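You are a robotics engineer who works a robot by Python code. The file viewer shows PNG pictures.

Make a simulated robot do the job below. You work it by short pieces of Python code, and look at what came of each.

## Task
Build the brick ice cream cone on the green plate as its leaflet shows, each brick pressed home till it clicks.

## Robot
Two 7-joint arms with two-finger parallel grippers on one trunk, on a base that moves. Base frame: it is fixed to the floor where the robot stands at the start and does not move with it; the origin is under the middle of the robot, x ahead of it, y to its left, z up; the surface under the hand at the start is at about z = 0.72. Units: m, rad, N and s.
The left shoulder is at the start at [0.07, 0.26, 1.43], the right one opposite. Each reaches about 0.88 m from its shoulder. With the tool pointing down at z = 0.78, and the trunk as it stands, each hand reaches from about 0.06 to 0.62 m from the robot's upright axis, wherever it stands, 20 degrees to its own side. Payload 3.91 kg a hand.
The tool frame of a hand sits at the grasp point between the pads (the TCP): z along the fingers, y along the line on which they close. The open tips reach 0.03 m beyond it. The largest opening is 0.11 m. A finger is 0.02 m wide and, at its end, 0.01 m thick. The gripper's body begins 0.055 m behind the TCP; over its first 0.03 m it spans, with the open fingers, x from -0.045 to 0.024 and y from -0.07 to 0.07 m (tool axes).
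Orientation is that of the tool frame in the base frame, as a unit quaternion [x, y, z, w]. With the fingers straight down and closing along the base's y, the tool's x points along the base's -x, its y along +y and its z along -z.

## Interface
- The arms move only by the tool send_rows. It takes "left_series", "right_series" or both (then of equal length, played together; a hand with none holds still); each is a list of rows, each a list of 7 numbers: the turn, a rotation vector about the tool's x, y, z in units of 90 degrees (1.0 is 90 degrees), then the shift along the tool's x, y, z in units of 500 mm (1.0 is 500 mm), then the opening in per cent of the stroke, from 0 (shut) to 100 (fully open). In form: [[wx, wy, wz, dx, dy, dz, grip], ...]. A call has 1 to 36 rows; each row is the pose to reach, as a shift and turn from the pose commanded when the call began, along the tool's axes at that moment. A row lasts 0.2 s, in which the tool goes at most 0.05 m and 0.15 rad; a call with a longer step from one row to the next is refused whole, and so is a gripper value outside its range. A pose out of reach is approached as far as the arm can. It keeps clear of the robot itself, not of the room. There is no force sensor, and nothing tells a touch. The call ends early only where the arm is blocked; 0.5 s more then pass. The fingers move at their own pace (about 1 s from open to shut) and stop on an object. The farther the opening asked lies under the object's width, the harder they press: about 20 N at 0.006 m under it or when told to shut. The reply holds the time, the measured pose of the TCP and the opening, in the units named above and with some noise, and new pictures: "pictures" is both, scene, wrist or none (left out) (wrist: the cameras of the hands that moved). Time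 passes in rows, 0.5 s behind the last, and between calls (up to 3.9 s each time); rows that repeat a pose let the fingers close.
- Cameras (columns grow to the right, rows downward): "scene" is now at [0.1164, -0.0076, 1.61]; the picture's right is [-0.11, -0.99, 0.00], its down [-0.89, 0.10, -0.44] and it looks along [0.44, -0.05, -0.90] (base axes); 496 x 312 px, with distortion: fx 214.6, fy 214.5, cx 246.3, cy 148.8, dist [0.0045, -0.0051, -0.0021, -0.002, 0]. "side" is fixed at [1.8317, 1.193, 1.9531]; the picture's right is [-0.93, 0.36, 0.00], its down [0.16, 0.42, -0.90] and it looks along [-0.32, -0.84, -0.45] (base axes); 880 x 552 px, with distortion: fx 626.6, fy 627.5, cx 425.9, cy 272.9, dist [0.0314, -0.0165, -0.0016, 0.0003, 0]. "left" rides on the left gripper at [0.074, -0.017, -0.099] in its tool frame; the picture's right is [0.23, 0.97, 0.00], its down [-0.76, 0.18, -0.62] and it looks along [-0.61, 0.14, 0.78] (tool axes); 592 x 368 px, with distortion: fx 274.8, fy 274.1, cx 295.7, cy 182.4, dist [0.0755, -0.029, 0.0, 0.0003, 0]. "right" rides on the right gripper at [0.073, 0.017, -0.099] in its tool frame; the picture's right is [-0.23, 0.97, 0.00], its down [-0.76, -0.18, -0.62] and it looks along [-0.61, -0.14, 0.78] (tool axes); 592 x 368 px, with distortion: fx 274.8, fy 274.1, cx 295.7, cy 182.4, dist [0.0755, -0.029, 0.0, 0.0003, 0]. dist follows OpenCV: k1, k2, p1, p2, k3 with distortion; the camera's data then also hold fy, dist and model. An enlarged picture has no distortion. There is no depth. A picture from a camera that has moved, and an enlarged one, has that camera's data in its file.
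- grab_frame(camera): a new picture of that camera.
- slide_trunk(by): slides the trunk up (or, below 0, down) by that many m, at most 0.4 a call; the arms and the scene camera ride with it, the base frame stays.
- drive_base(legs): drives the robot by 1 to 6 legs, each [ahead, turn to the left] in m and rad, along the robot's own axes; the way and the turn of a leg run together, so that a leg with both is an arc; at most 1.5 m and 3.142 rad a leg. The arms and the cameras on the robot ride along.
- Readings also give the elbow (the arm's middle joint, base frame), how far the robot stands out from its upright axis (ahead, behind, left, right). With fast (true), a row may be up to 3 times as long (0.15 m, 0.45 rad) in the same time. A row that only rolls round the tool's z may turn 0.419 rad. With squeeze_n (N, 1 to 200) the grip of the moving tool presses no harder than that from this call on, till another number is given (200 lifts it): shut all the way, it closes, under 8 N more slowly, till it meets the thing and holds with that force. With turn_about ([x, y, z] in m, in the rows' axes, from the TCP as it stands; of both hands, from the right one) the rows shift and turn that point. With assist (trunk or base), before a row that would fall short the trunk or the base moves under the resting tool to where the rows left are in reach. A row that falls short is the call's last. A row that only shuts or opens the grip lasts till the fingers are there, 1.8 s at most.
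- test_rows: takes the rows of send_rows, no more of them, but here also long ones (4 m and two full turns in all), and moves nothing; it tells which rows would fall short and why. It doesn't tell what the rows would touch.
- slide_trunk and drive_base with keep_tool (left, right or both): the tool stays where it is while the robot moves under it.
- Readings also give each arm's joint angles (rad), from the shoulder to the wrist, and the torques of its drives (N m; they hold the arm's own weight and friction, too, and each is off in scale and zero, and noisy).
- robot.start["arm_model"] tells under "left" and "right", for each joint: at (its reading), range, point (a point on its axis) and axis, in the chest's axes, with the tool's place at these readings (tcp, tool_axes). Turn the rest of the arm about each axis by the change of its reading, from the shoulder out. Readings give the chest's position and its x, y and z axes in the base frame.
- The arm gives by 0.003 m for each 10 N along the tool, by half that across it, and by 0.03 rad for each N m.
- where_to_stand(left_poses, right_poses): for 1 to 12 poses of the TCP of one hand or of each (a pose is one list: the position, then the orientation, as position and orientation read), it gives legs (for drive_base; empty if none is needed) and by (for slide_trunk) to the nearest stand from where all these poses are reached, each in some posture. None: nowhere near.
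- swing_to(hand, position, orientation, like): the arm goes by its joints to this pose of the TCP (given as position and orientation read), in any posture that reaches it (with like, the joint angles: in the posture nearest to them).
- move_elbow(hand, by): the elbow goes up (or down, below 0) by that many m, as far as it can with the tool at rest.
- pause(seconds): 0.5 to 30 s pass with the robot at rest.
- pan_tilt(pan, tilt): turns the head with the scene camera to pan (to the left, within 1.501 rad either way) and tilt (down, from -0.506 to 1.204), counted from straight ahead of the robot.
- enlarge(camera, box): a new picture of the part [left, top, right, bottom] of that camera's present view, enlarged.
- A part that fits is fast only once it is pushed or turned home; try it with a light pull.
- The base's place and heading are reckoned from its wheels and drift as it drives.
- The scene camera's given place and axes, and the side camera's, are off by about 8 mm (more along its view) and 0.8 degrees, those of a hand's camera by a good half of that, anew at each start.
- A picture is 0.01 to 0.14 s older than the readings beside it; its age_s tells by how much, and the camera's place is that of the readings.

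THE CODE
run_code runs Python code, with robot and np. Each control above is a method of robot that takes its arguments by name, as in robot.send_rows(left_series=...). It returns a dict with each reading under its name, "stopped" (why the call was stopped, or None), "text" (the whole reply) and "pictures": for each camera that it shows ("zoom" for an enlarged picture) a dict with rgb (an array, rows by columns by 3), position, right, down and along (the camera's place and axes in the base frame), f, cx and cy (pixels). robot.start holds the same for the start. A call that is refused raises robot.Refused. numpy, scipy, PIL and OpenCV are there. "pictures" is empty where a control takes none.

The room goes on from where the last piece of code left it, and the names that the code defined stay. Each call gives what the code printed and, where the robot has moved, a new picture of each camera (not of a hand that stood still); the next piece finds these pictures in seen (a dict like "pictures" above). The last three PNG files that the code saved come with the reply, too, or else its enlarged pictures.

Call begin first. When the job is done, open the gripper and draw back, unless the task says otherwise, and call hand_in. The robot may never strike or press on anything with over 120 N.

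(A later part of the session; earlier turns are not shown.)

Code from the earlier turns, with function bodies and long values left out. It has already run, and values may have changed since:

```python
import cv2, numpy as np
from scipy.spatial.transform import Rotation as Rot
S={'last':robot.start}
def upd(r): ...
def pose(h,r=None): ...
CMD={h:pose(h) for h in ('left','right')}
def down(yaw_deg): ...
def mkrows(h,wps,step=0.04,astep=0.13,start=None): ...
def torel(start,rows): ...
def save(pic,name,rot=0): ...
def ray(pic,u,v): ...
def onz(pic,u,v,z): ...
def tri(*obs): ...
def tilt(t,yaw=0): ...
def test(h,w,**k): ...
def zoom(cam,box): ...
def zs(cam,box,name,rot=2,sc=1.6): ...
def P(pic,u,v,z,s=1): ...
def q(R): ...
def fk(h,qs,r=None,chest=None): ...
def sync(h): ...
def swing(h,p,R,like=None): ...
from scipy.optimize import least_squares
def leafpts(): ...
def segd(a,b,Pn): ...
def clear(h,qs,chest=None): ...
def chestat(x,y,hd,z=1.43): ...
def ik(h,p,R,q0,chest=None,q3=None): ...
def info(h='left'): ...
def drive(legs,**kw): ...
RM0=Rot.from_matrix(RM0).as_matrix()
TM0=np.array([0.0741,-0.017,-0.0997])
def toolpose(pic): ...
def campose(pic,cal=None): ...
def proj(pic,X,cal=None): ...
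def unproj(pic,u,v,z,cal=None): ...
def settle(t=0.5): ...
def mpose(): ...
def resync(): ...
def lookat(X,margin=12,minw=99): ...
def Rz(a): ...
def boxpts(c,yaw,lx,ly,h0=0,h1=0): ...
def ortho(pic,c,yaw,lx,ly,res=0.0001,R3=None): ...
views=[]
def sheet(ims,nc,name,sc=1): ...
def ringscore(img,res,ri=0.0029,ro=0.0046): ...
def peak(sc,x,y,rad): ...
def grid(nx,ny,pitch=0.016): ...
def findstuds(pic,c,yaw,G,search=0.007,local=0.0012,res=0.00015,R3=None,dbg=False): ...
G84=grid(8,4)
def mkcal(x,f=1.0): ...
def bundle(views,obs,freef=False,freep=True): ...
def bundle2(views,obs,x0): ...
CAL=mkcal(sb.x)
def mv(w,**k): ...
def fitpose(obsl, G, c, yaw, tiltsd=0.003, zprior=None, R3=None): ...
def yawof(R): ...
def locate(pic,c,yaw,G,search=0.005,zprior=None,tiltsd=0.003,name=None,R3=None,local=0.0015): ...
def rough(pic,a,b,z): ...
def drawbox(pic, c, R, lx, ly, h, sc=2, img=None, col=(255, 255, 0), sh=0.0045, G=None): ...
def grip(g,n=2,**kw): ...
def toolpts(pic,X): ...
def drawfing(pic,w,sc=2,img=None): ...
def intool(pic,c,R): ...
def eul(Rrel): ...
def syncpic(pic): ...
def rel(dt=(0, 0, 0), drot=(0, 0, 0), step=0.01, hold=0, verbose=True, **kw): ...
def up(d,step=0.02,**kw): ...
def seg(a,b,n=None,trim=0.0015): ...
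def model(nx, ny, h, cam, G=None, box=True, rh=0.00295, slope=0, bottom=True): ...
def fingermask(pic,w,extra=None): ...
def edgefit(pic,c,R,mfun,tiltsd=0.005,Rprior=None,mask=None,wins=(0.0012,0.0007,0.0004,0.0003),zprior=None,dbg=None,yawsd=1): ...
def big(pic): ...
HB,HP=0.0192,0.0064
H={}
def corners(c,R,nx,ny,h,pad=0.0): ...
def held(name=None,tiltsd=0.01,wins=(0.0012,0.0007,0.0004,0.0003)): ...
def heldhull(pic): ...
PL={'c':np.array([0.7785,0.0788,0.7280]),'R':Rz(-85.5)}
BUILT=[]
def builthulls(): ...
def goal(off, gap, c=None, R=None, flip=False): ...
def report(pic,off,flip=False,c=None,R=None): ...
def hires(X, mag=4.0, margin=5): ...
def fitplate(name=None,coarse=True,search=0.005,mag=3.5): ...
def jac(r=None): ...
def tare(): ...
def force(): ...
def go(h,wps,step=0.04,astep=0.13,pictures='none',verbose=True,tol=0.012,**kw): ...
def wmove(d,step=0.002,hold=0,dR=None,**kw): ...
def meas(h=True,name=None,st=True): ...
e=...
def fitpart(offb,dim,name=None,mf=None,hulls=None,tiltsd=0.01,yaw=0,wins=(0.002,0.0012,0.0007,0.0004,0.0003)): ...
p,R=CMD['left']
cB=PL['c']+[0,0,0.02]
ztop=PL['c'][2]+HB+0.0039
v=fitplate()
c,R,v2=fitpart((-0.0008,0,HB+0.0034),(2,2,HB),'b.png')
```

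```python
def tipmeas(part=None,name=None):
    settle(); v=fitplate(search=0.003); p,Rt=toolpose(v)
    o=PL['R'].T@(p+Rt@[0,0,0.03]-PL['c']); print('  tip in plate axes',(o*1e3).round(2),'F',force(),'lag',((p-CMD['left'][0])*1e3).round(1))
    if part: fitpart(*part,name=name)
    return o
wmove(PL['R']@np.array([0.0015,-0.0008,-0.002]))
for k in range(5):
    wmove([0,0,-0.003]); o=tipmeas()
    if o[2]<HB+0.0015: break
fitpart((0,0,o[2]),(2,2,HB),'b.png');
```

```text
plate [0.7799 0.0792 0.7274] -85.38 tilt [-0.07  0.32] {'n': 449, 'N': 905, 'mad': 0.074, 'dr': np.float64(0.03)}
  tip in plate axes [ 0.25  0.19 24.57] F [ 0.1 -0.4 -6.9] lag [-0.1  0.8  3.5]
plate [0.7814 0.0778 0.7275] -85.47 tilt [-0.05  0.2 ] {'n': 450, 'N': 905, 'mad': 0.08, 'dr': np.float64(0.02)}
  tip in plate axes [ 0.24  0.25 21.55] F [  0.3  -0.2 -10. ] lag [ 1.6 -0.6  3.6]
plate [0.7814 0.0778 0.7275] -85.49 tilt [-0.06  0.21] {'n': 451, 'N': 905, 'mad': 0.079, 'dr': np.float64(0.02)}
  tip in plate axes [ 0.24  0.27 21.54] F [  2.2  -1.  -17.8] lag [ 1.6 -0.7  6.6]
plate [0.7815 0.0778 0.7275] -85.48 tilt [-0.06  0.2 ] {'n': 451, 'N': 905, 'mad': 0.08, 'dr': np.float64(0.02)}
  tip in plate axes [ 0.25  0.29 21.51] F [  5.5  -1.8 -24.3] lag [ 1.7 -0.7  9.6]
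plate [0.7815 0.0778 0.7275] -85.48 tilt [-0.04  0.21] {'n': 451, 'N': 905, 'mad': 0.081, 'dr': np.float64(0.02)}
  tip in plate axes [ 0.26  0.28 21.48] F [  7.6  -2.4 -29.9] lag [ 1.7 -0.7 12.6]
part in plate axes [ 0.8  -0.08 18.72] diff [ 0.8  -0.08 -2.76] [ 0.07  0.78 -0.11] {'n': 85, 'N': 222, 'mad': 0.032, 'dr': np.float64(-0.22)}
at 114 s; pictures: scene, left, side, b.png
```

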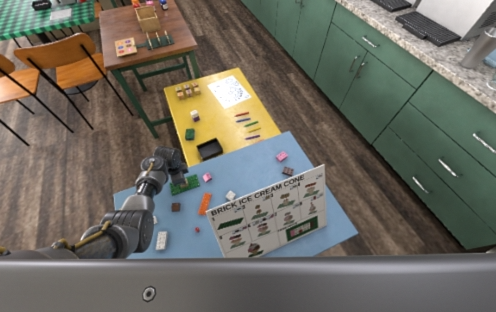

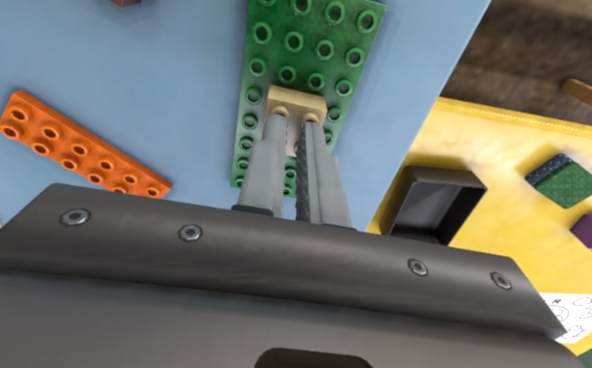

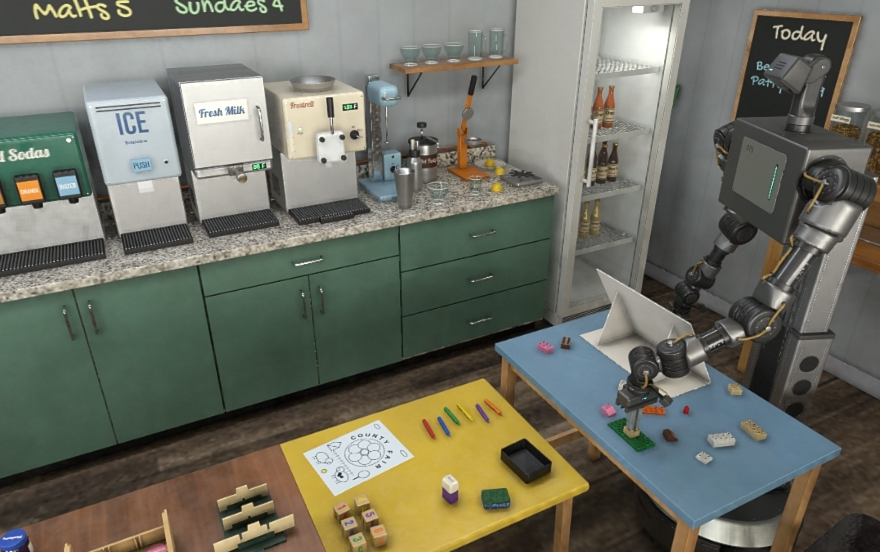

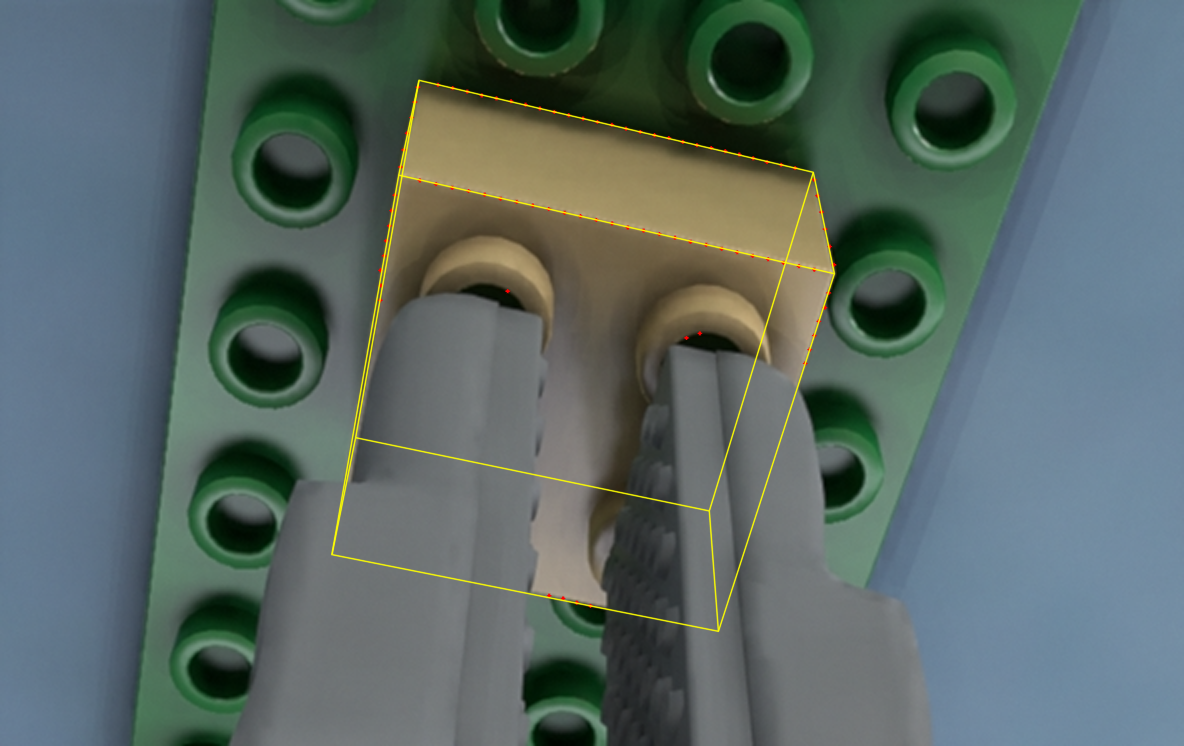

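```python
BUILT[:]=[(0,0,HB,2,2,HB)]
wmove([0,0,0.015],step=0.005); up(0.02); grip(100); settle()
v=fitplate(); fitpart((0,0,HB),(2,2,HB))
mv([([cB[0]-0.02,cB[1],0.80],down(4.5)),([cB[0]-0.03,cB[1],0.80],tilt(10,4.5)),([cB[0]-0.05,cB[1],0.78],tilt(28,4.5))]); settle()
v=fitplate(); fitpart((0,0,HB),(2,2,HB));
v=lookat(corners(PL['c']+[0,0,HB],PL['R'],2,2,HB,0.02)); save(big(v),'a.png',2)
```

```text
left at [0.779  0.0791 0.804 ] err mm [-1.1  0.8  2.6] rot err deg [ 0.  -0.  -0.2] w 0.0075 t 115.6
  q [0.33, 0.086, 0.051, 1.045, -0.335, -1.367, -0.953] elbow [0.4918, 0.16, 1.0842] clear fore 0.115 base [0.1984, -0.0588, -0.289] chest z 1.4293
grip 100 width 0.1097 None
plate [0.7803 0.0781 0.7264] -85.49 tilt [0.06 0.32] {'n': 712, 'N': 905, 'mad': 0.061, 'dr': np.float64(0.03)}
part in plate axes [ 0.59  0.03 18.46] diff [ 0.59  0.03 -0.74] [ 0.32 -0.02  0.18] {'n': 221, 'N': 222, 'mad': 0.039, 'dr': np.float64(-0.01)}
left at [0.7314 0.0812 0.7807] err mm [0.2 1.7 0.7] rot err deg [-0.29 -0.28  0.03] w 0.1097 t 121.7
  q [0.005, -0.169, 0.148, 1.342, 0.354, -0.794, -0.143] elbow [0.3543, 0.1066, 1.0576] clear fore 0.044 base [0.1984, -0.0588, -0.289] chest z 1.4288
plate [0.7815 0.0791 0.727 ] -85.44 tilt [0.12 0.06] {'n': 716, 'N': 958, 'mad': 0.079, 'dr': np.float64(0.12)}
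part in plate axes [-0.04  0.26 19.06] diff [-0.04  0.26 -0.14] [0.04 0.01 0.  ] {'n': 199, 'N': 222, 'mad': 0.037, 'dr': np.float64(0.09)}
at 122 s; pictures: scene, left, side, a.png
```

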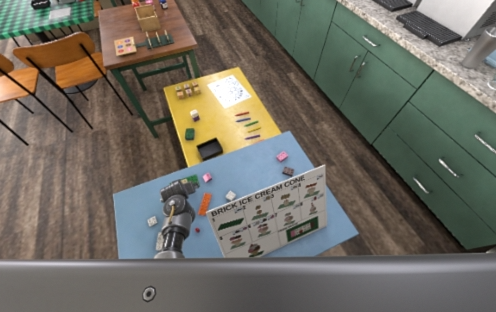

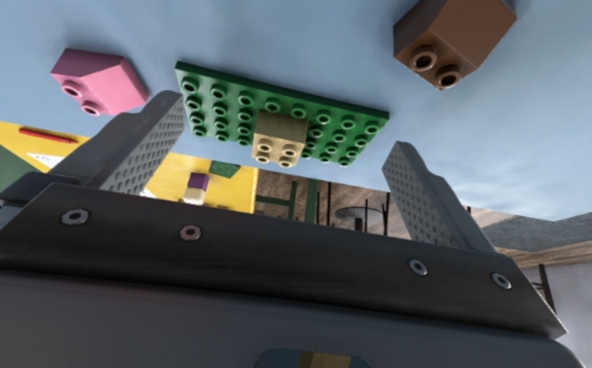

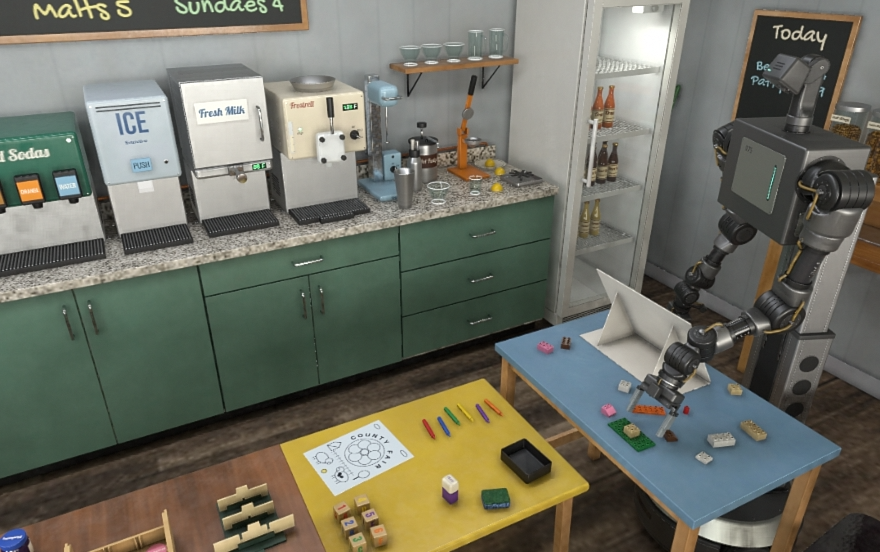

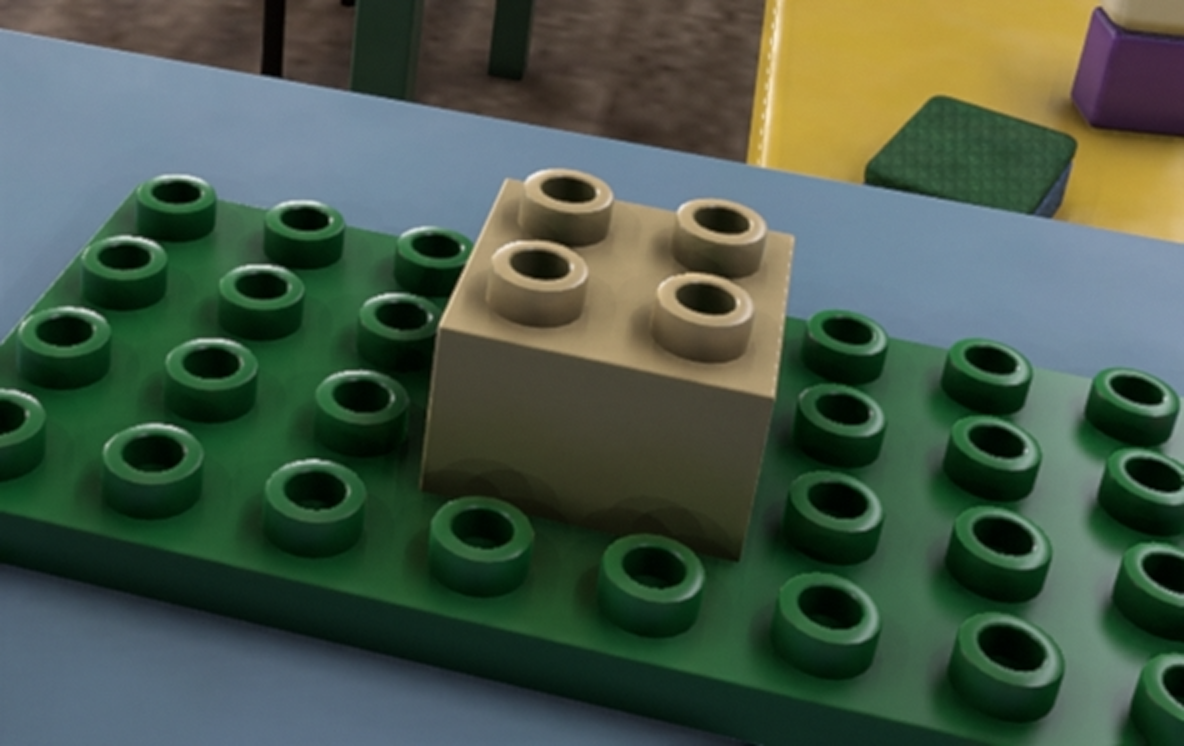

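```python
def snap(mag=4.5):
    X=np.vstack([corners(PL['c'],PL['R'],8,4,HP,0.004)]+builthulls())
    v=hires(X,mag); v['w']=S['last']['left_width']; return v
LIB=[(snap(),dict(PL))]
for p,R in [([0.77,0.08,0.80],down(4.5)),([0.78,0.075,0.785],down(-40)),([0.78,0.07,0.785],down(-85.5)),([0.78,0.06,0.80],tilt(15,-85.5)),([0.78,0.08,0.81],down(-85.5))]:
    mv([(p,R)]); settle(); fitplate(); LIB.append((snap(),dict(PL)))
```

```text
left at [0.7701 0.0809 0.8014] err mm [0.1 0.9 1.4] rot err deg [-0.22 -0.12 -0.03] w 0.1097 t 123.5
  q [0.325, -0.063, 0.131, 1.068, 0.471, -1.358, -0.199] elbow [0.4806, 0.1121, 1.0809] clear fore 0.081 base [0.1984, -0.0588, -0.289] chest z 1.4287
plate [0.7801 0.0787 0.7273] -85.49 tilt [0.42 0.12] {'n': 793, 'N': 958, 'mad': 0.083, 'dr': np.float64(0.05)}
left at [0.7807 0.0755 0.786 ] err mm [0.7 0.5 1. ] rot err deg [-0.08 -0.22 -0.24] w 0.1097 t 125.6
  q [0.342, 0.009, 0.08, 0.977, 0.075, -1.316, -0.562] elbow [0.494, 0.1335, 1.083] clear fore 0.095 base [0.1984, -0.0588, -0.289] chest z 1.4287
plate [0.7795 0.0779 0.7275] -85.53 tilt [ 0.28 -0.  ] {'n': 762, 'N': 958, 'mad': 0.068, 'dr': np.float64(0.03)}
left at [0.7811 0.0721 0.7858] err mm [1.1 2.1 0.8] rot err deg [-0.08 -0.08 -0.2 ] w 0.1097 t 127.8
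  q [0.358, 0.091, -0.002, 0.949, -0.314, -1.292, -0.937] elbow [0.505, 0.1588, 1.0865] clear fore 0.112 base [0.1984, -0.0588, -0.289] chest z 1.4287
plate [0.7797 0.0788 0.7269] -85.46 tilt [0.   0.28] {'n': 661, 'N': 958, 'mad': 0.058, 'dr': np.float64(0.02)}
left at [0.7804 0.0624 0.8013] err mm [0.4 2.4 1.3] rot err deg [-0.11 -0.43 -0.28] w 0.1097 t 129.3
  q [0.332, 0.012, 0.368, 1.012, -0.562, -1.276, -1.019] elbow [0.4908, 0.1415, 1.0794] clear fore 0.111 base [0.1984, -0.0588, -0.289] chest z 1.4287
plate [0.7791 0.0769 0.7269] -85.45 tilt [0.05 0.4 ] {'n': 489, 'N': 905, 'mad': 0.073, 'dr': np.float64(0.03)}
left at [0.78   0.0811 0.8115] err mm [0.  1.1 1.5] rot err deg [-0.16 -0.01 -0.04] w 0.1097 t 130.9
  q [0.326, 0.089, 0.065, 1.077, -0.391, -1.395, -0.911] elbow [0.4991, 0.1626, 1.0824] clear fore 0.116 base [0.1984, -0.0588, -0.289] chest z 1.4282
plate [0.7796 0.0783 0.7275] -85.47 tilt [0.1 0.3] {'n': 710, 'N': 905, 'mad': 0.063, 'dr': np.float64(0.03)}
at 131 s; pictures: scene, left, side, 624_zoom.png, 625_zoom.png, 626_zoom.png
```

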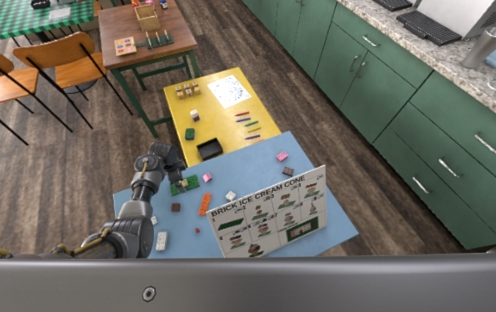

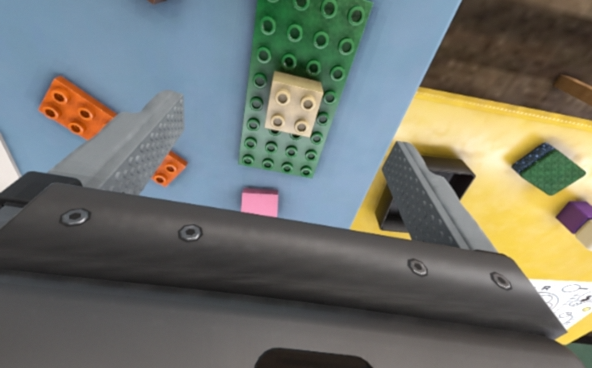

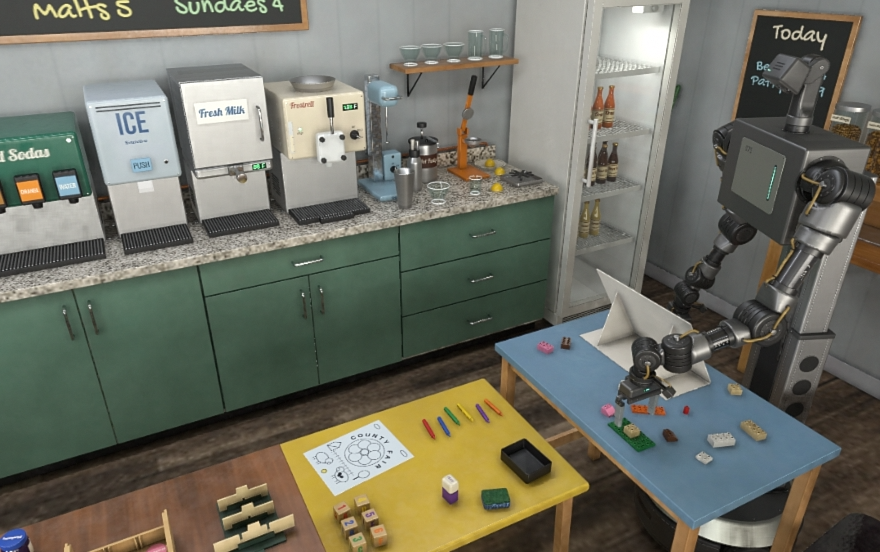

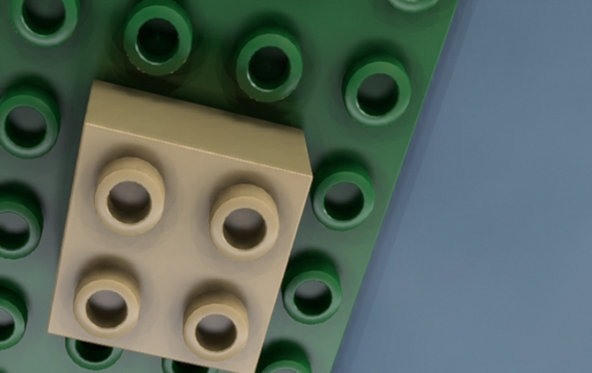

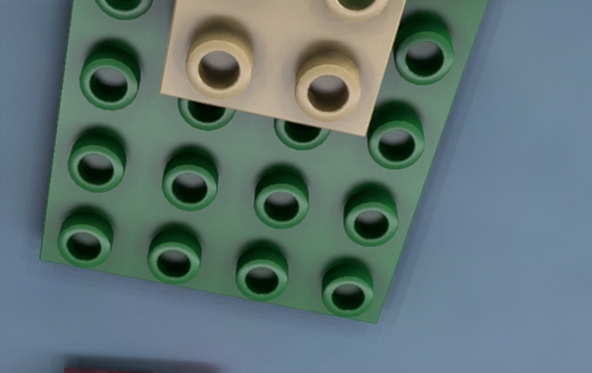

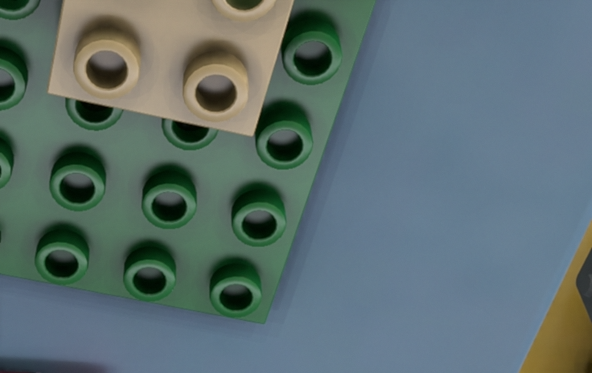

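```python
# theta: side clearance, stud height, hole radius, hole depth, crease offset, bottom offset
TH=np.array([0.0001,0.0045,0.00295,0.0002,0.0,0.0])
def part(x,y,z,nx,ny,h,slope=0,rnd=False): return dict(o=np.array([x,y,z],float),nx=nx,ny=ny,h=h,slope=slope,rnd=rnd)
SLH=0.0045  # height of the slope's low wall (tuned later)
def pstuds(pt):
    G=grid(pt['nx'],pt['ny'])
    if pt['slope']: G=G[G[:,0]*pt['slope']<0]
    return G+pt['o']
def pfaces(pt):
    # convex body: vertices, and faces as vertex loops
    lx,ly=pt['nx']*0.008,pt['ny']*0.008; zt,zb=-0.0045,-0.0045-pt['h']; s=pt['slope']
    prof=[(-lx,zb),(lx,zb),(lx,zt),(-lx,zt)] if not s else [(-lx,zb),(lx,zb),(lx,zb+SLH),(0,zt),(-lx,zt)]
    if s<0: prof=[(-a,b) for a,b in prof][::-1]
    n=len(prof); V=np.array([(a,-ly,b) for a,b in prof]+[(a,ly,b) for a,b in prof])+pt['o']
    F=[list(range(n)),list(range(n,2*n))]+[[i,(i+1)%n,(i+1)%n+n,i+n] for i in range(n)]
    N=[];cen=V.mean(0)
    for f in F:
        m=np.cross(V[f[1]]-V[f[0]],V[f[2]]-V[f[0]]);m/=np.linalg.norm(m); N.append(m if m@(V[f[0]]-cen)>0 else -m)
    return V,F,np.array(N)
def blocked(Pw,cam,parts):
    d=cam-Pw; L=np.linalg.norm(d,axis=1); d=d/L[:,None]; out=np.zeros(len(Pw),bool)
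    for pt in parts:
        if not pt['rnd']:
            V,F,N=pfaces(pt); t0=np.full(len(Pw),0.0015);t1=L.copy()
            for f,m in zip(F,N):
                a=(Pw-V[f[0]])@m+0.00002; b=d@m; b=np.where(np.abs(b)<1e-9,1e-9,b); t=-a/b
                t0=np.where(b<0,np.maximum(t0,t),t0); t1=np.where(b>0,np.minimum(t1,t),t1)
            out|=t0<t1
        cyl=[(g,0.0052,0.0045) for g in pstuds(pt)]+([(pt['o']-[0,0,0.0045],0.0082,pt['h'])] if pt['rnd'] else [])
        for g,rr,hh in cyl:
            ta=np.maximum((g[2]-hh-Pw[:,2])/d[:,2],0.0);tb=(g[2]-0.0003-Pw[:,2])/d[:,2]
            q_=Pw[:,:2]-g[:2]; ts=np.clip(-(q_*d[:,:2]).sum(1)/((d[:,:2]**2).sum(1)+1e-12),ta,np.maximum(ta,tb))
            out|=(tb>ta)&(np.linalg.norm(q_+ts[:,None]*d[:,:2],axis=1)<rr)
    return out
def amodel(parts,cam,use=None):
    P_=[];T=[];K=[];D=[];I=[]; a=np.linspace(0,2*np.pi,20,endpoint=False); ez=np.array([0,0,1.])
    for ip,pt in enumerate(parts):
        if use is not None and ip not in use: continue
        for g in pstuds(pt):
            d=np.zeros((20,6,3)); d[:,2]=np.c_[np.cos(a),np.sin(a),0*a]; d[:,3]=-ez
            P_.append(np.tile(g,(20,1)));T.append(np.c_[-np.sin(a),np.cos(a),0*a]);K.append(np.ones(20));D.append(d);I+= [ip]*20
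        if pt['rnd']: continue
        V,F,N=pfaces(pt); E={}
        for k,f in enumerate(F):
            for i in range(len(f)): E.setdefault(tuple(sorted((f[i],f[(i+1)%len(f)]))),[]).append(k)
        for (i,j),(k1,k2) in E.items():
            m=(V[i]+V[j])/2; vd=(cam-m)/np.linalg.norm(cam-m); c1,c2=N[k1]@vd,N[k2]@vd
            if max(c1,c2)<0.12 or (0<min(c1,c2)<0.12) or np.linalg.norm(V[i]-V[j])<0.008: continue
            isb=min(N[k1][2],N[k2][2])<-0.9
            if isb and (pt['nx']==8 or max(c1,c2)*pt['h']<0.002): continue
            p_,t_=seg(V[i],V[j]); d=np.zeros((len(p_),6,3))
            d[:,0]=-sum(N[k] for k in (k1,k2) if abs(N[k][2])<0.1); d[:,1]=-ez; p_=p_+0.0045*ez
            if min(c1,c2)>0: d[:,4]=np.cross(t_[0],vd)*np.sign(np.cross(t_[0],vd)[2] or 1)
            if isb: d[:,5]=ez
            P_.append(p_);T.append(t_);K.append(np.full(len(p_),2 if min(c1,c2)>0 else 0));D.append(d);I+=[ip]*len(p_)
    P_,T,K,D,I=np.vstack(P_),np.vstack(T),np.concatenate(K),np.vstack(D),np.array(I)
    X=P_+np.einsum('k,nkd->nd',TH,D); ok=~blocked(P_+np.einsum('k,nkd->nd',np.array([0,0.0045,0.003,0,0,0]),D),cam,parts)
    # studs covered by a part above
    return X[ok],T[ok],K[ok],D[ok],I[ok]
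def corresp(pic,img,X,Tw,K,wn,mask):
    cc,_=campose(pic); Hh,W=img.shape[:2]
    uv=proj(pic,X); t=proj(pic,X+1e-4*Tw)-uv; t/=np.linalg.norm(t,axis=1)[:,None]
    nr=np.c_[-t[:,1],t[:,0]]; mmpp=np.linalg.norm(X-cc,axis=1)/pic['f']; wp=max(2.,wn/np.median(mmpp))
    ok=(uv[:,0]>wp+3)&(uv[:,0]<W-wp-3)&(uv[:,1]>wp+3)&(uv[:,1]<Hh-wp-3)
    ok&=mask[np.clip(uv[:,1].astype(int),0,Hh-1),np.clip(uv[:,0].astype(int),0,W-1)]==0
    ss=np.arange(-wp-1,wp+1.01,0.25); prof=0
    for o in (-1.5,0,1.5):
        Q=(uv+o*t*(K[:,None]!=1))[:,None,:]+ss[None,:,None]*nr[:,None,:]
        prof=prof+cv2.remap(img,Q[...,0].astype(np.float32),Q[...,1].astype(np.float32),cv2.INTER_CUBIC)/3
    d=prof[:,4:]-prof[:,:-4]; s2=ss[2:-2]
    g=np.where(K[:,None]==1,np.clip(d.mean(2),0,None),np.linalg.norm(d,axis=2)/1.732)
    j=g.argmax(1); gm=g.max(1); ok&=(j>0)&(j<len(s2)-1)&(gm>1.2)
    return ok,uv+s2[j][:,None]*nr,nr,mmpp,np.clip(gm/5,0.2,1)
def prep(pic): return np.sqrt(cv2.GaussianBlur(pic['rgb'].astype(np.float32),(0,0),0.9)+4)*12
def fullmask(pic,w,hulls=None):
    return fingermask(pic,w,hulls)|cv2.dilate((pic['rgb'].max(2)==0).astype(np.uint8),np.ones((9,9),np.uint8))
def afit(pic,c,R,parts,mask,use=None,tiltsd=0.005,Rprior=None,wins=(0.0012,0.0007,0.0004,0.0003),dbg=None,yawsd=1,cprior=None,wts=None):
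    img=prep(pic); cc,_=campose(pic); Rp=R if Rprior is None else Rprior
    for wn in wins:
        Pm,T,K,D,I=amodel(parts,R.T@(cc-c),use)
        ok,tgt,nr,mmpp,wt=corresp(pic,img,Pm@R.T+c,T@R.T,K,wn,mask); wt=wt*np.where(K==2,0.5,1)
        pw=np.ones(len(I)) if wts is None else np.array([wts.get(i,1.) for i in I])
        Pm,tgt,nr,mmpp,wt,Ko,Io,pw=Pm[ok],tgt[ok],nr[ok],mmpp[ok],wt[ok],K[ok],I[ok],pw[ok]
        def f(x):
            R2=R@Rot.from_rotvec(x[3:6]).as_matrix()
            e=(((proj(pic,Pm@R2.T+c+x[:3])-tgt)*nr).sum(1)*mmpp-x[6]*(Ko==1))*wt/0.0001
            rv=Rot.from_matrix(Rp.T@R2).as_rotvec()
            ex=[rv[0]/tiltsd,rv[1]/tiltsd,rv[2]/yawsd,x[6]/0.0003]
            if cprior is not None: ex+=list((c+x[:3]-cprior[0])/cprior[1])
            return np.r_[pw*e/np.sqrt(np.sqrt(1+e*e)),np.array(ex)*2]
        s=least_squares(f,np.zeros(7),x_scale=[1e-3]*3+[1e-2]*3+[1e-4])
        c=c+s.x[:3];R=R@Rot.from_rotvec(s.x[3:6]).as_matrix()
    S['fit']=dict(n=int(ok.sum()),N=len(ok),mad=round(float(np.median(np.abs(s.fun[:len(pw)]/pw)))*0.1,3))
    S['corr']=(Pm,D[ok],tgt,nr,mmpp,wt,Ko,Io)
    if dbg is not None:
        for p_ in proj(pic,amodel(parts,R.T@(cc-c),use)[0]@R.T+c): cv2.circle(dbg,tuple(np.int32(((p_+.5)*2-.5)*16)),24,(255,255,0),-1,cv2.LINE_AA,4)
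        for p_ in tgt: cv2.circle(dbg,tuple(np.int32(((p_+.5)*2-.5)*16)),24,(255,0,0),-1,cv2.LINE_AA,4)
    return c,R
ASM=[part(0,0,0,8,4,HP),part(0,0,HB,2,2,HB)]
def calib(LIB,freef=False):
    global TH
    data=[]
    for v,pl in LIB:
        c,R=afit(v,pl['c'],pl['R'],pl.get('asm',ASM),fullmask(v,v['w']),tiltsd=0.02); pl.update(c=c,R=R); data.append((v,c,R,S['corr']))
    def f(x):
        e=[];cal=dict(CAL);cal['f']=CAL['f']*(1+x[6]*freef)
        for i,(v,c,R,(Pm,D,tgt,nr,mmpp,wt,K,I)) in enumerate(data):
            y=x[8+6*i:14+6*i]; X=Pm+np.einsum('k,nkd->nd',x[:6],D); X[:,2]+=x[7]*(I>0)*0
            r=((proj(v,X@(R@Rot.from_rotvec(y[3:]).as_matrix()).T+c+y[:3],cal)-tgt)*nr).sum(1)*mmpp*wt/0.0001
            e.append(r/np.sqrt(np.sqrt(1+r*r))*np.where(I>0,2,1))
        return np.r_[np.concatenate(e),x[6]/0.05,x[7]/0.001]
    s=least_squares(f,np.zeros(8+6*len(data)),x_scale='jac')
    print('theta mm',((TH+s.x[:6])*1e3).round(3),'f',s.x[6].round(4),'cost',round(s.cost,1),len(s.fun)); return s
s=calib(LIB); s2=calib(LIB,True); TH=TH+s.x[:6]; s=calib(LIB); TH=TH+s.x[:6]
for v,pl in LIB:
    mk=fullmask(v,v['w']); c0,R0=afit(v,pl['c'],pl['R'],ASM,mk,use=[0],tiltsd=0.02); f0=S['fit']
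    c1,R1=afit(v,c0,R0,ASM,mk,use=[1],tiltsd=0.004)
    print((R0.T@(c1+R1@ASM[1]['o']-c0)*1e3).round(2),f0,S['fit'])
v,pl=LIB[3]; im=big(v); afit(v,pl['c'],pl['R'],ASM,fullmask(v,v['w']),dbg=im); save(cv2.resize(im,None,fx=.6,fy=.6,interpolation=cv2.INTER_AREA),'a.png')
```

```text
theta mm [ 0.219 -1.016  2.93  -5.223  0.011  0.393] f -0.0 cost 2137.3 5551
theta mm [ 0.213 -2.912  2.93  -7.13   0.035  0.385] f -0.0078 cost 2095.5 5552
theta mm [ 0.251 12.954  2.922  8.835 -0.049  0.454] f -0.0 cost 2292.1 2582
[ 0.55 -8.21 23.38] {'n': 314, 'N': 753, 'mad': 0.041} {'n': 75, 'N': 207, 'mad': 0.072}
[-0.21 -1.17 21.77] {'n': 334, 'N': 845, 'mad': 0.093} {'n': 98, 'N': 242, 'mad': 0.054}
[-0.35 -0.33 20.56] {'n': 362, 'N': 860, 'mad': 0.063} {'n': 67, 'N': 200, 'mad': 0.06}
[-1.35 -0.43 20.89] {'n': 198, 'N': 853, 'mad': 0.095} {'n': 119, 'N': 242, 'mad': 0.048}
[-0.82 -0.63 21.39] {'n': 146, 'N': 783, 'mad': 0.085} {'n': 76, 'N': 200, 'mad': 0.066}
[-1.28 -1.48 22.93] {'n': 209, 'N': 864, 'mad': 0.108} {'n': 83, 'N': 200, 'mad': 0.061}
at 131 s; pictures: a.png
```

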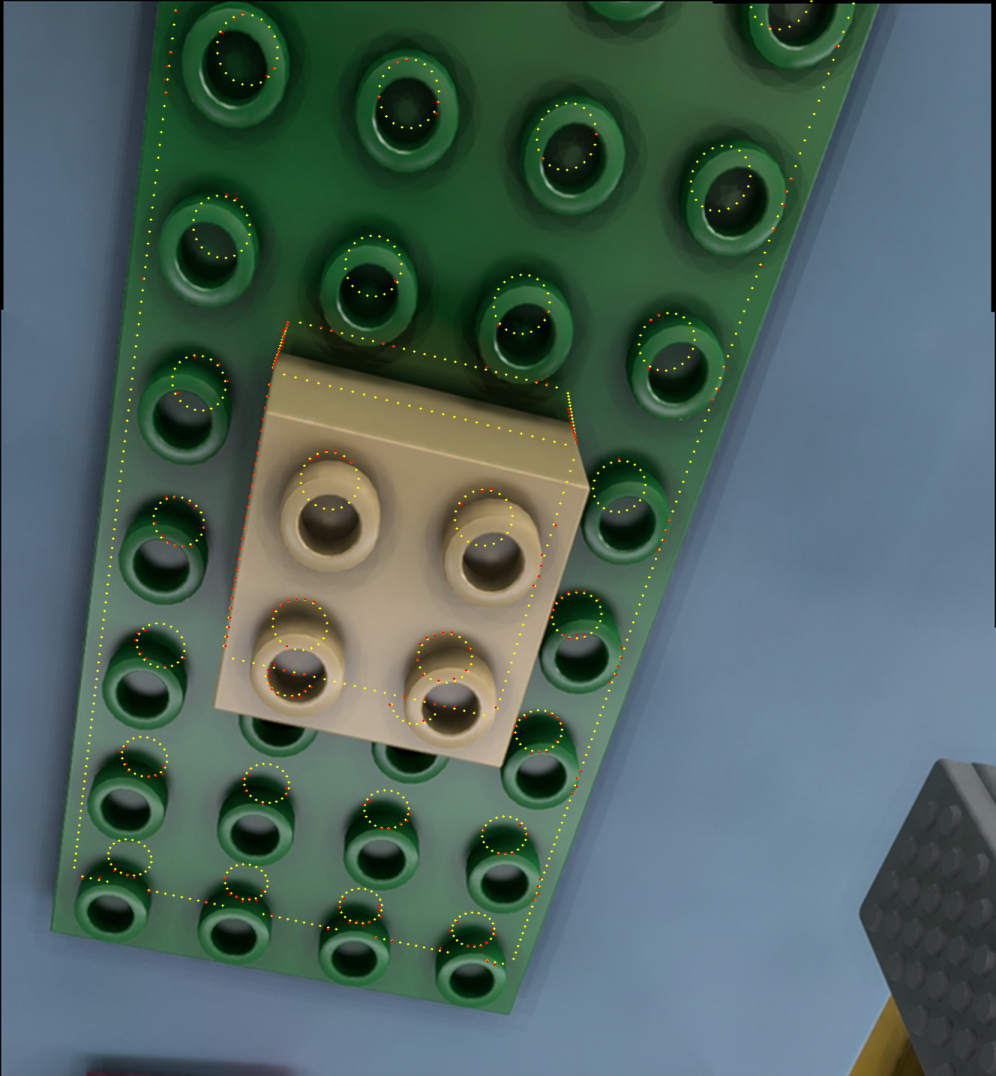

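```python
TH=np.array([0.00022,0.0044,0.00293,0.0002,0.0,0.0004])
for v,pl in LIB:
    c,R,rms,n,_=locate(v,np.array([0.780,0.0785,0.7272]),-85.5,G84,search=0.004,zprior=(0.7272,0.002)); pl.update(c=c,R=R)
def calib(LIB,freef=False):
    data=[]
    for v,pl in LIB:
        c,R=afit(v,pl['c'],pl['R'],pl.get('asm',ASM),fullmask(v,v['w']),tiltsd=0.02); pl.update(c=c,R=R); data.append((v,c,R,S['corr']))
    def f(x):
        e=[];cal=dict(CAL);cal['f']=CAL['f']*(1+x[6]*freef)
        for i,(v,c,R,(Pm,D,tgt,nr,mmpp,wt,K,I)) in enumerate(data):
            y=x[8+6*i:14+6*i]; X=Pm+np.einsum('k,nkd->nd',x[:6],D); X[:,2]+=x[7]*(I>0)*freef
            r=((proj(v,X@(R@Rot.from_rotvec(y[3:]).as_matrix()).T+c+y[:3],cal)-tgt)*nr).sum(1)*mmpp*wt/0.0001
            e.append(r/np.sqrt(np.sqrt(1+r*r))*np.where(I>0,2,1))
        return np.r_[np.concatenate(e),x[6]/0.05,x[7]/0.001,x[3]/1e-6]
    s=least_squares(f,np.zeros(8+6*len(data)),x_scale='jac')
    print('theta mm',((TH+s.x[:6])*1e3).round(3),'f',s.x[6].round(4),'dh',(s.x[7]*1e3).round(2),'cost',round(s.cost,1),len(s.fun)); return s
s=calib(LIB); TH=TH+s.x[:6]; s2=calib(LIB,True)
def check():
  for v,pl in LIB:
    mk=fullmask(v,v['w']); c0,R0=afit(v,pl['c'],pl['R'],ASM,mk,use=[0],tiltsd=0.02); f0=S['fit']
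    c1,R1=afit(v,c0,R0,ASM,mk,use=[1],tiltsd=0.004)
    print((R0.T@(c1+R1@ASM[1]['o']-c0)*1e3).round(2),np.degrees(R0[:2,2]).round(2),f0,S['fit'])
check()
v,pl=LIB[3]; im=big(v); afit(v,pl['c'],pl['R'],ASM,fullmask(v,v['w']),dbg=im); save(cv2.resize(im,None,fx=.6,fy=.6,interpolation=cv2.INTER_AREA),'a.png')
```

```text
theta mm [0.219 4.419 2.931 0.2   0.039 0.415] f -0.0 dh 0.0 cost 2228.0 5671
theta mm [0.211 4.485 2.932 0.2   0.105 0.388] f -0.0072 dh 0.13 cost 2164.0 5685
[ 0.07 -0.75 19.65] [-0.01  0.07] {'n': 730, 'N': 753, 'mad': 0.047} {'n': 205, 'N': 207, 'mad': 0.024}
[ 0.13 -0.31 19.74] [0.36 0.07] {'n': 852, 'N': 852, 'mad': 0.054} {'n': 242, 'N': 242, 'mad': 0.035}
[ 0.05 -0.08 19.3 ] [ 0.14 -0.09] {'n': 816, 'N': 853, 'mad': 0.052} {'n': 224, 'N': 226, 'mad': 0.025}
[ 0.04 -0.06 19.44] [0.01 0.27] {'n': 690, 'N': 844, 'mad': 0.052} {'n': 241, 'N': 242, 'mad': 0.039}
[-0.18 -0.15 19.85] [0.03 0.38] {'n': 501, 'N': 772, 'mad': 0.055} {'n': 198, 'N': 198, 'mad': 0.017}
[ 0.04 -0.06 19.45] [0.08 0.25] {'n': 738, 'N': 796, 'mad': 0.052} {'n': 239, 'N': 242, 'mad': 0.03}
at 131 s; pictures: a.png
```

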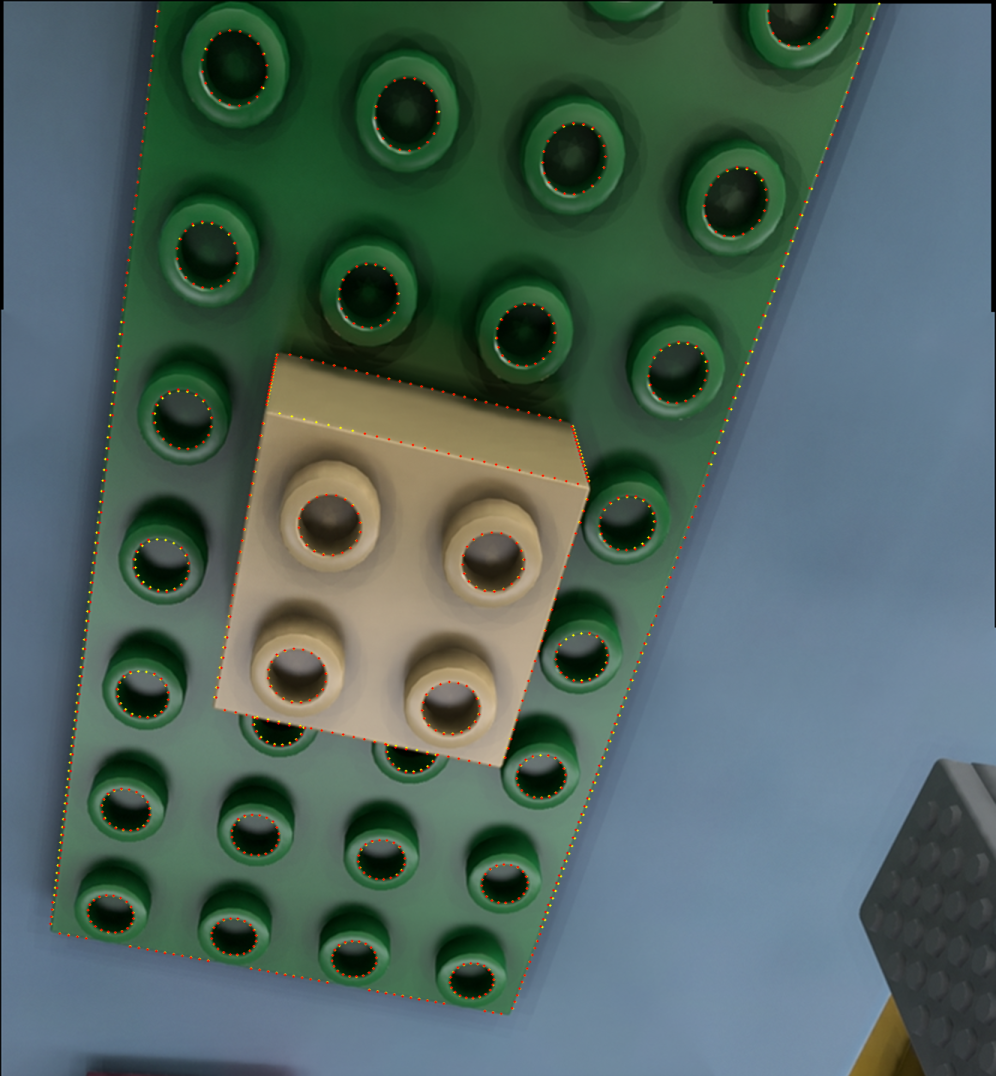

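```python
LIB0=[]
for v in views:
    v['w']=0.11
    c,R,rms,n,_=locate(v,np.array([0.7785,0.0788,0.7272]),-85.5,G84,search=0.004,zprior=(0.7272,0.002)); LIB0.append((v,dict(c=c,R=R,asm=ASM[:1],g=0)))
def fullcal(L):
    data=[]
    for v,pl in L:
        c,R=afit(v,pl['c'],pl['R'],pl.get('asm',ASM),fullmask(v,v['w']),tiltsd=0.02); pl.update(c=c,R=R); data.append((v,pl.get('g',1),S['corr']))
    n=len(data); x0=np.zeros(23+6*n); x0[:3]=Rot.from_matrix(RM0.T@CAL['R']).as_rotvec(); x0[3:6]=CAL['t']-TM0; x0[6]=CAL['f']-1
    x0[13:17]=[0.7785,0.0788,0.7272,-85.5]; x0[17:21]=[0.780,0.0785,0.7272,-85.5]
    from scipy.sparse import lil_matrix
    sizes=[len(d[2][0])+6 for d in data]; sp=lil_matrix((sum(sizes)+3,len(x0)),dtype=int); k=0
    for i,m in enumerate(sizes): sp[k:k+m,:23]=1; sp[k:k+m,23+6*i:29+6*i]=1; k+=m
    sp[k:,:23]=1
    def f(x):
        cal=mkcal(x,1+x[6]); e=[]
        for i,(v,g,(Pm,D,tgt,nr,mmpp,wt,K,I)) in enumerate(data):
            d=x[23+6*i:29+6*i]; Rd=Rot.from_rotvec(d[:3]).as_matrix(); ci={'R':Rd@cal['R'],'t':Rd@cal['t']+d[3:],'f':cal['f']}
            y=x[13+4*g:17+4*g]; Rp=Rot.from_rotvec([x[21],x[22],0]).as_matrix()@Rz(y[3])
            X=(Pm+np.einsum('k,nkd->nd',x[7:13],D))@Rp.T+y[:3]
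            r=((proj(v,X,ci)-tgt)*nr).sum(1)*mmpp*wt/0.0001
            e+=[0.3*r/np.sqrt(np.sqrt(1+r*r))*np.where(I>0,2,1),d[:3]/0.001,d[3:]/0.0006]
        return np.r_[np.concatenate(e),x[10]/1e-6,x[21:23]/0.002]
    from scipy.optimize._numdiff import approx_derivative
    x=x0
    for it in range(12):
        J=approx_derivative(f,x,sparsity=sp.tocsr(),abs_step=1e-7,method='2-point').toarray(); r=f(x); dx=np.linalg.lstsq(J,-r,rcond=None)[0]; x=x+dx*0.8
    sd=np.sqrt(np.diag(np.linalg.inv(J.T@J)))
    print('rot',np.degrees(x[:3]).round(2),np.degrees(sd[:3]).round(2),'t',(x[3:6]*1e3).round(2),(sd[3:6]*1e3).round(2),'f',x[6].round(4),sd[6].round(4),'TH',((TH+x[7:13])*1e3).round(3),'plates',x[13:21].round(4),np.degrees(x[21:23]).round(2))
    d=x[23:].reshape(-1,6);print('per view sd',np.degrees(d[:,:3].std(0)).round(2),(d[:,3:].std(0)*1e3).round(2))
    return x
xc=fullcal(LIB0+LIB)
```

```text
rot [ 0.46  0.   -0.18] [0.03 0.1  0.11] t [-4.29  3.29 -2.68] [0.22 0.29 1.07] f -0.0065 0.0011 TH [0.247 4.533 2.871 0.2   0.092 0.417] plates [ 7.78400e-01  7.89000e-02  7.29900e-01 -8.56378e+01  7.79600e-01
  7.85000e-02  7.30000e-01 -8.55786e+01] [-0.1   0.15]
per view sd [0.03 0.02 0.02] [0.41 0.43 0.7 ]
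at 131 s; pictures: none, as the robot has not moved
```

```python
CAL=mkcal(xc,1+xc[6]); TH=TH+xc[7:13]; ZT=0.7191
PL.update(c=np.array([0.7796,0.0785,0.730]),R=Rz(-85.58))
def coarse(pic,c,R,parts,mask,rad=0.004,use=None,yaws=(0,),cen=None):
    img=prep(pic); cc,_=campose(pic); g=cv2.GaussianBlur(img,(0,0),1.2)
    gx=cv2.Sobel(g,cv2.CV_32F,1,0)/8; gy=cv2.Sobel(g,cv2.CV_32F,0,1)/8; best=None
    keep=(mask==0).astype(np.float32)[...,None]; gx*=keep; gy*=keep
    for yw in yaws:
        R2=R@Rz(yw); Pm,T,K,D,I=amodel(parts,R2.T@(cc-c),use); X=Pm@R2.T+c
        uv=proj(pic,X); t=proj(pic,X+1e-4*T@R2.T)-uv; t/=np.linalg.norm(t,axis=1)[:,None]; nr=np.c_[-t[:,1],t[:,0]]
        ins=(uv[:,0]>0)&(uv[:,0]<img.shape[1])&(uv[:,1]>0)&(uv[:,1]<img.shape[0]); uv,nr,K,X=uv[ins],nr[ins],K[ins],X[ins]
        Xm=X.mean(0); mm=np.linalg.norm(Xm-cc)/pic['f']; ds=np.arange(-rad,rad+1e-9,0.0003)/mm; DX,DY=[a.ravel() for a in np.meshgrid(ds,ds)]
        U=(uv[None,:,0]+DX[:,None]).astype(np.float32);V=(uv[None,:,1]+DY[:,None]).astype(np.float32)
        d=cv2.remap(gx,U,V,cv2.INTER_LINEAR)*nr[None,:,0,None]+cv2.remap(gy,U,V,cv2.INTER_LINEAR)*nr[None,:,1,None]
        sc=np.where(K[None]==1,np.sign(d.mean(2))*np.sqrt(np.abs(d.mean(2))),np.sqrt(np.linalg.norm(d,axis=2)/1.732)).mean(1); k=sc.argmax()
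        if best is None or sc[k]>best[0]:
            u0=proj(pic,Xm); best=(sc[k],c+unproj(pic,u0[0]+DX[k],u0[1]+DY[k],Xm[2])-Xm,R2)
    return best[1],best[2]
def hull(c,R,pt,pad=0.001): return corners(c+R@pt['o'],R,pt['nx'],pt['ny'],pt['h'],pad)
def heldhull(pic):
    if not H: return []
    p,Rt=toolpose(pic); return [hull(p+Rt@H['t'],Rt@H['R'],H['pt'])]
def show(im,name,mx=1100):
    k=min(1,mx/max(im.shape[:2])); save(cv2.resize(im,None,fx=k,fy=k,interpolation=cv2.INTER_AREA),name)
def W(): return S['last']['left_width']
def loose(pt,c,yaw,name=None,rad=0.005,yaws=(-6,-3,0,3,6),mag=5):
    R=Rz(yaw); v=hires(hull(c,R,pt,0.008+rad),mag); mk=fullmask(v,W()); im=big(v) if name else None
    c,R=coarse(v,np.array(c,float),R,[pt],mk,rad,yaws=yaws); c0=c.copy()
    c,R=afit(v,c,R,[pt],mk,tiltsd=0.002,dbg=im,wins=(0.0015,0.001,0.0006,0.0004,0.0003),cprior=(c0,np.array([1,1,0.003])))
    t,Rr=intool(v,c,R); print('loose',c.round(4),round(yawof(R),2),'in tool',(t*1e3).round(1),S['fit'])
    if name: show(im,name)
    return c,yawof(R),v
def held(name=None,tiltsd=0.006,wins=(0.001,0.0006,0.0004,0.0003),rad=0,quiet=False):
    p,R_=mpose(); pt=H['pt']; v=hires(hull(p+R_.apply(H['t']),R_.as_matrix()@H['R'],pt,0.005),5.9 if pt['nx']<=2 else 4.5,3)
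    p,Rt=toolpose(v); c=p+Rt@H['t']; R=Rt@H['R']; im=big(v) if name else None; mk=fullmask(v,W())
    if rad: c,R=coarse(v,c,R,[pt],mk,rad)
    c,R=afit(v,c,R,[pt],mk,dbg=im,tiltsd=tiltsd,Rprior=Rt@H['R0'],wins=wins)
    H['t'],H['R']=intool(v,c,R)
    if not quiet: print('held',(H['t']*1e3).round(2),np.degrees(Rot.from_matrix(H['R']@H['R0'].T).as_rotvec()).round(2),S['fit'])
    if name: show(im,name)
    return v
def fitasm(name=None,mag=4,rad=0.003,use=None,wts=None,quiet=False,tiltsd=0.002):
    c,R=PL['c'],PL['R']; us=range(len(ASM)) if use is None else use
    v=hires(np.vstack([hull(c,R,ASM[i],0.004) for i in us]),mag); mk=fullmask(v,W(),heldhull(v)); im=big(v) if name else None
    c,R=coarse(v,c,R,ASM,mk,rad,use)
    c,R=afit(v,c,R,ASM,mk,use=use,dbg=im,tiltsd=tiltsd,Rprior=Rot.from_rotvec([-0.0005,0.001,0]).as_matrix()@Rz(yawof(R)),wts=wts,wins=(0.0015,0.001,0.0006,0.0004,0.0003))
    PL.update(c=c,R=R)
    if not quiet: print('asm',c.round(4),round(yawof(R),2),'tilt',np.degrees(R[:2,2]).round(2),S['fit'],np.bincount(S['corr'][7]).tolist())
    if name: show(im,name)
    return v
fitasm()
w=[([0.76,0.10,0.85],down(-80)),([0.55,0.20,0.85],down(-50)),([0.40,0.14,0.84],down(-27)),([0.357,0.031,0.80],down(-27)),([0.357,0.031,0.757],down(-27))]
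test('left',w)
```

```text
asm [0.7796 0.0784 0.7303] -85.6 tilt [0.13 0.1 ] {'n': 970, 'N': 1037, 'mad': 0.059} [734, 236]
every row is in reach
at 131 s; pictures: scene, side, 632_zoom.png, 633_zoom.png, 634_zoom.png
```

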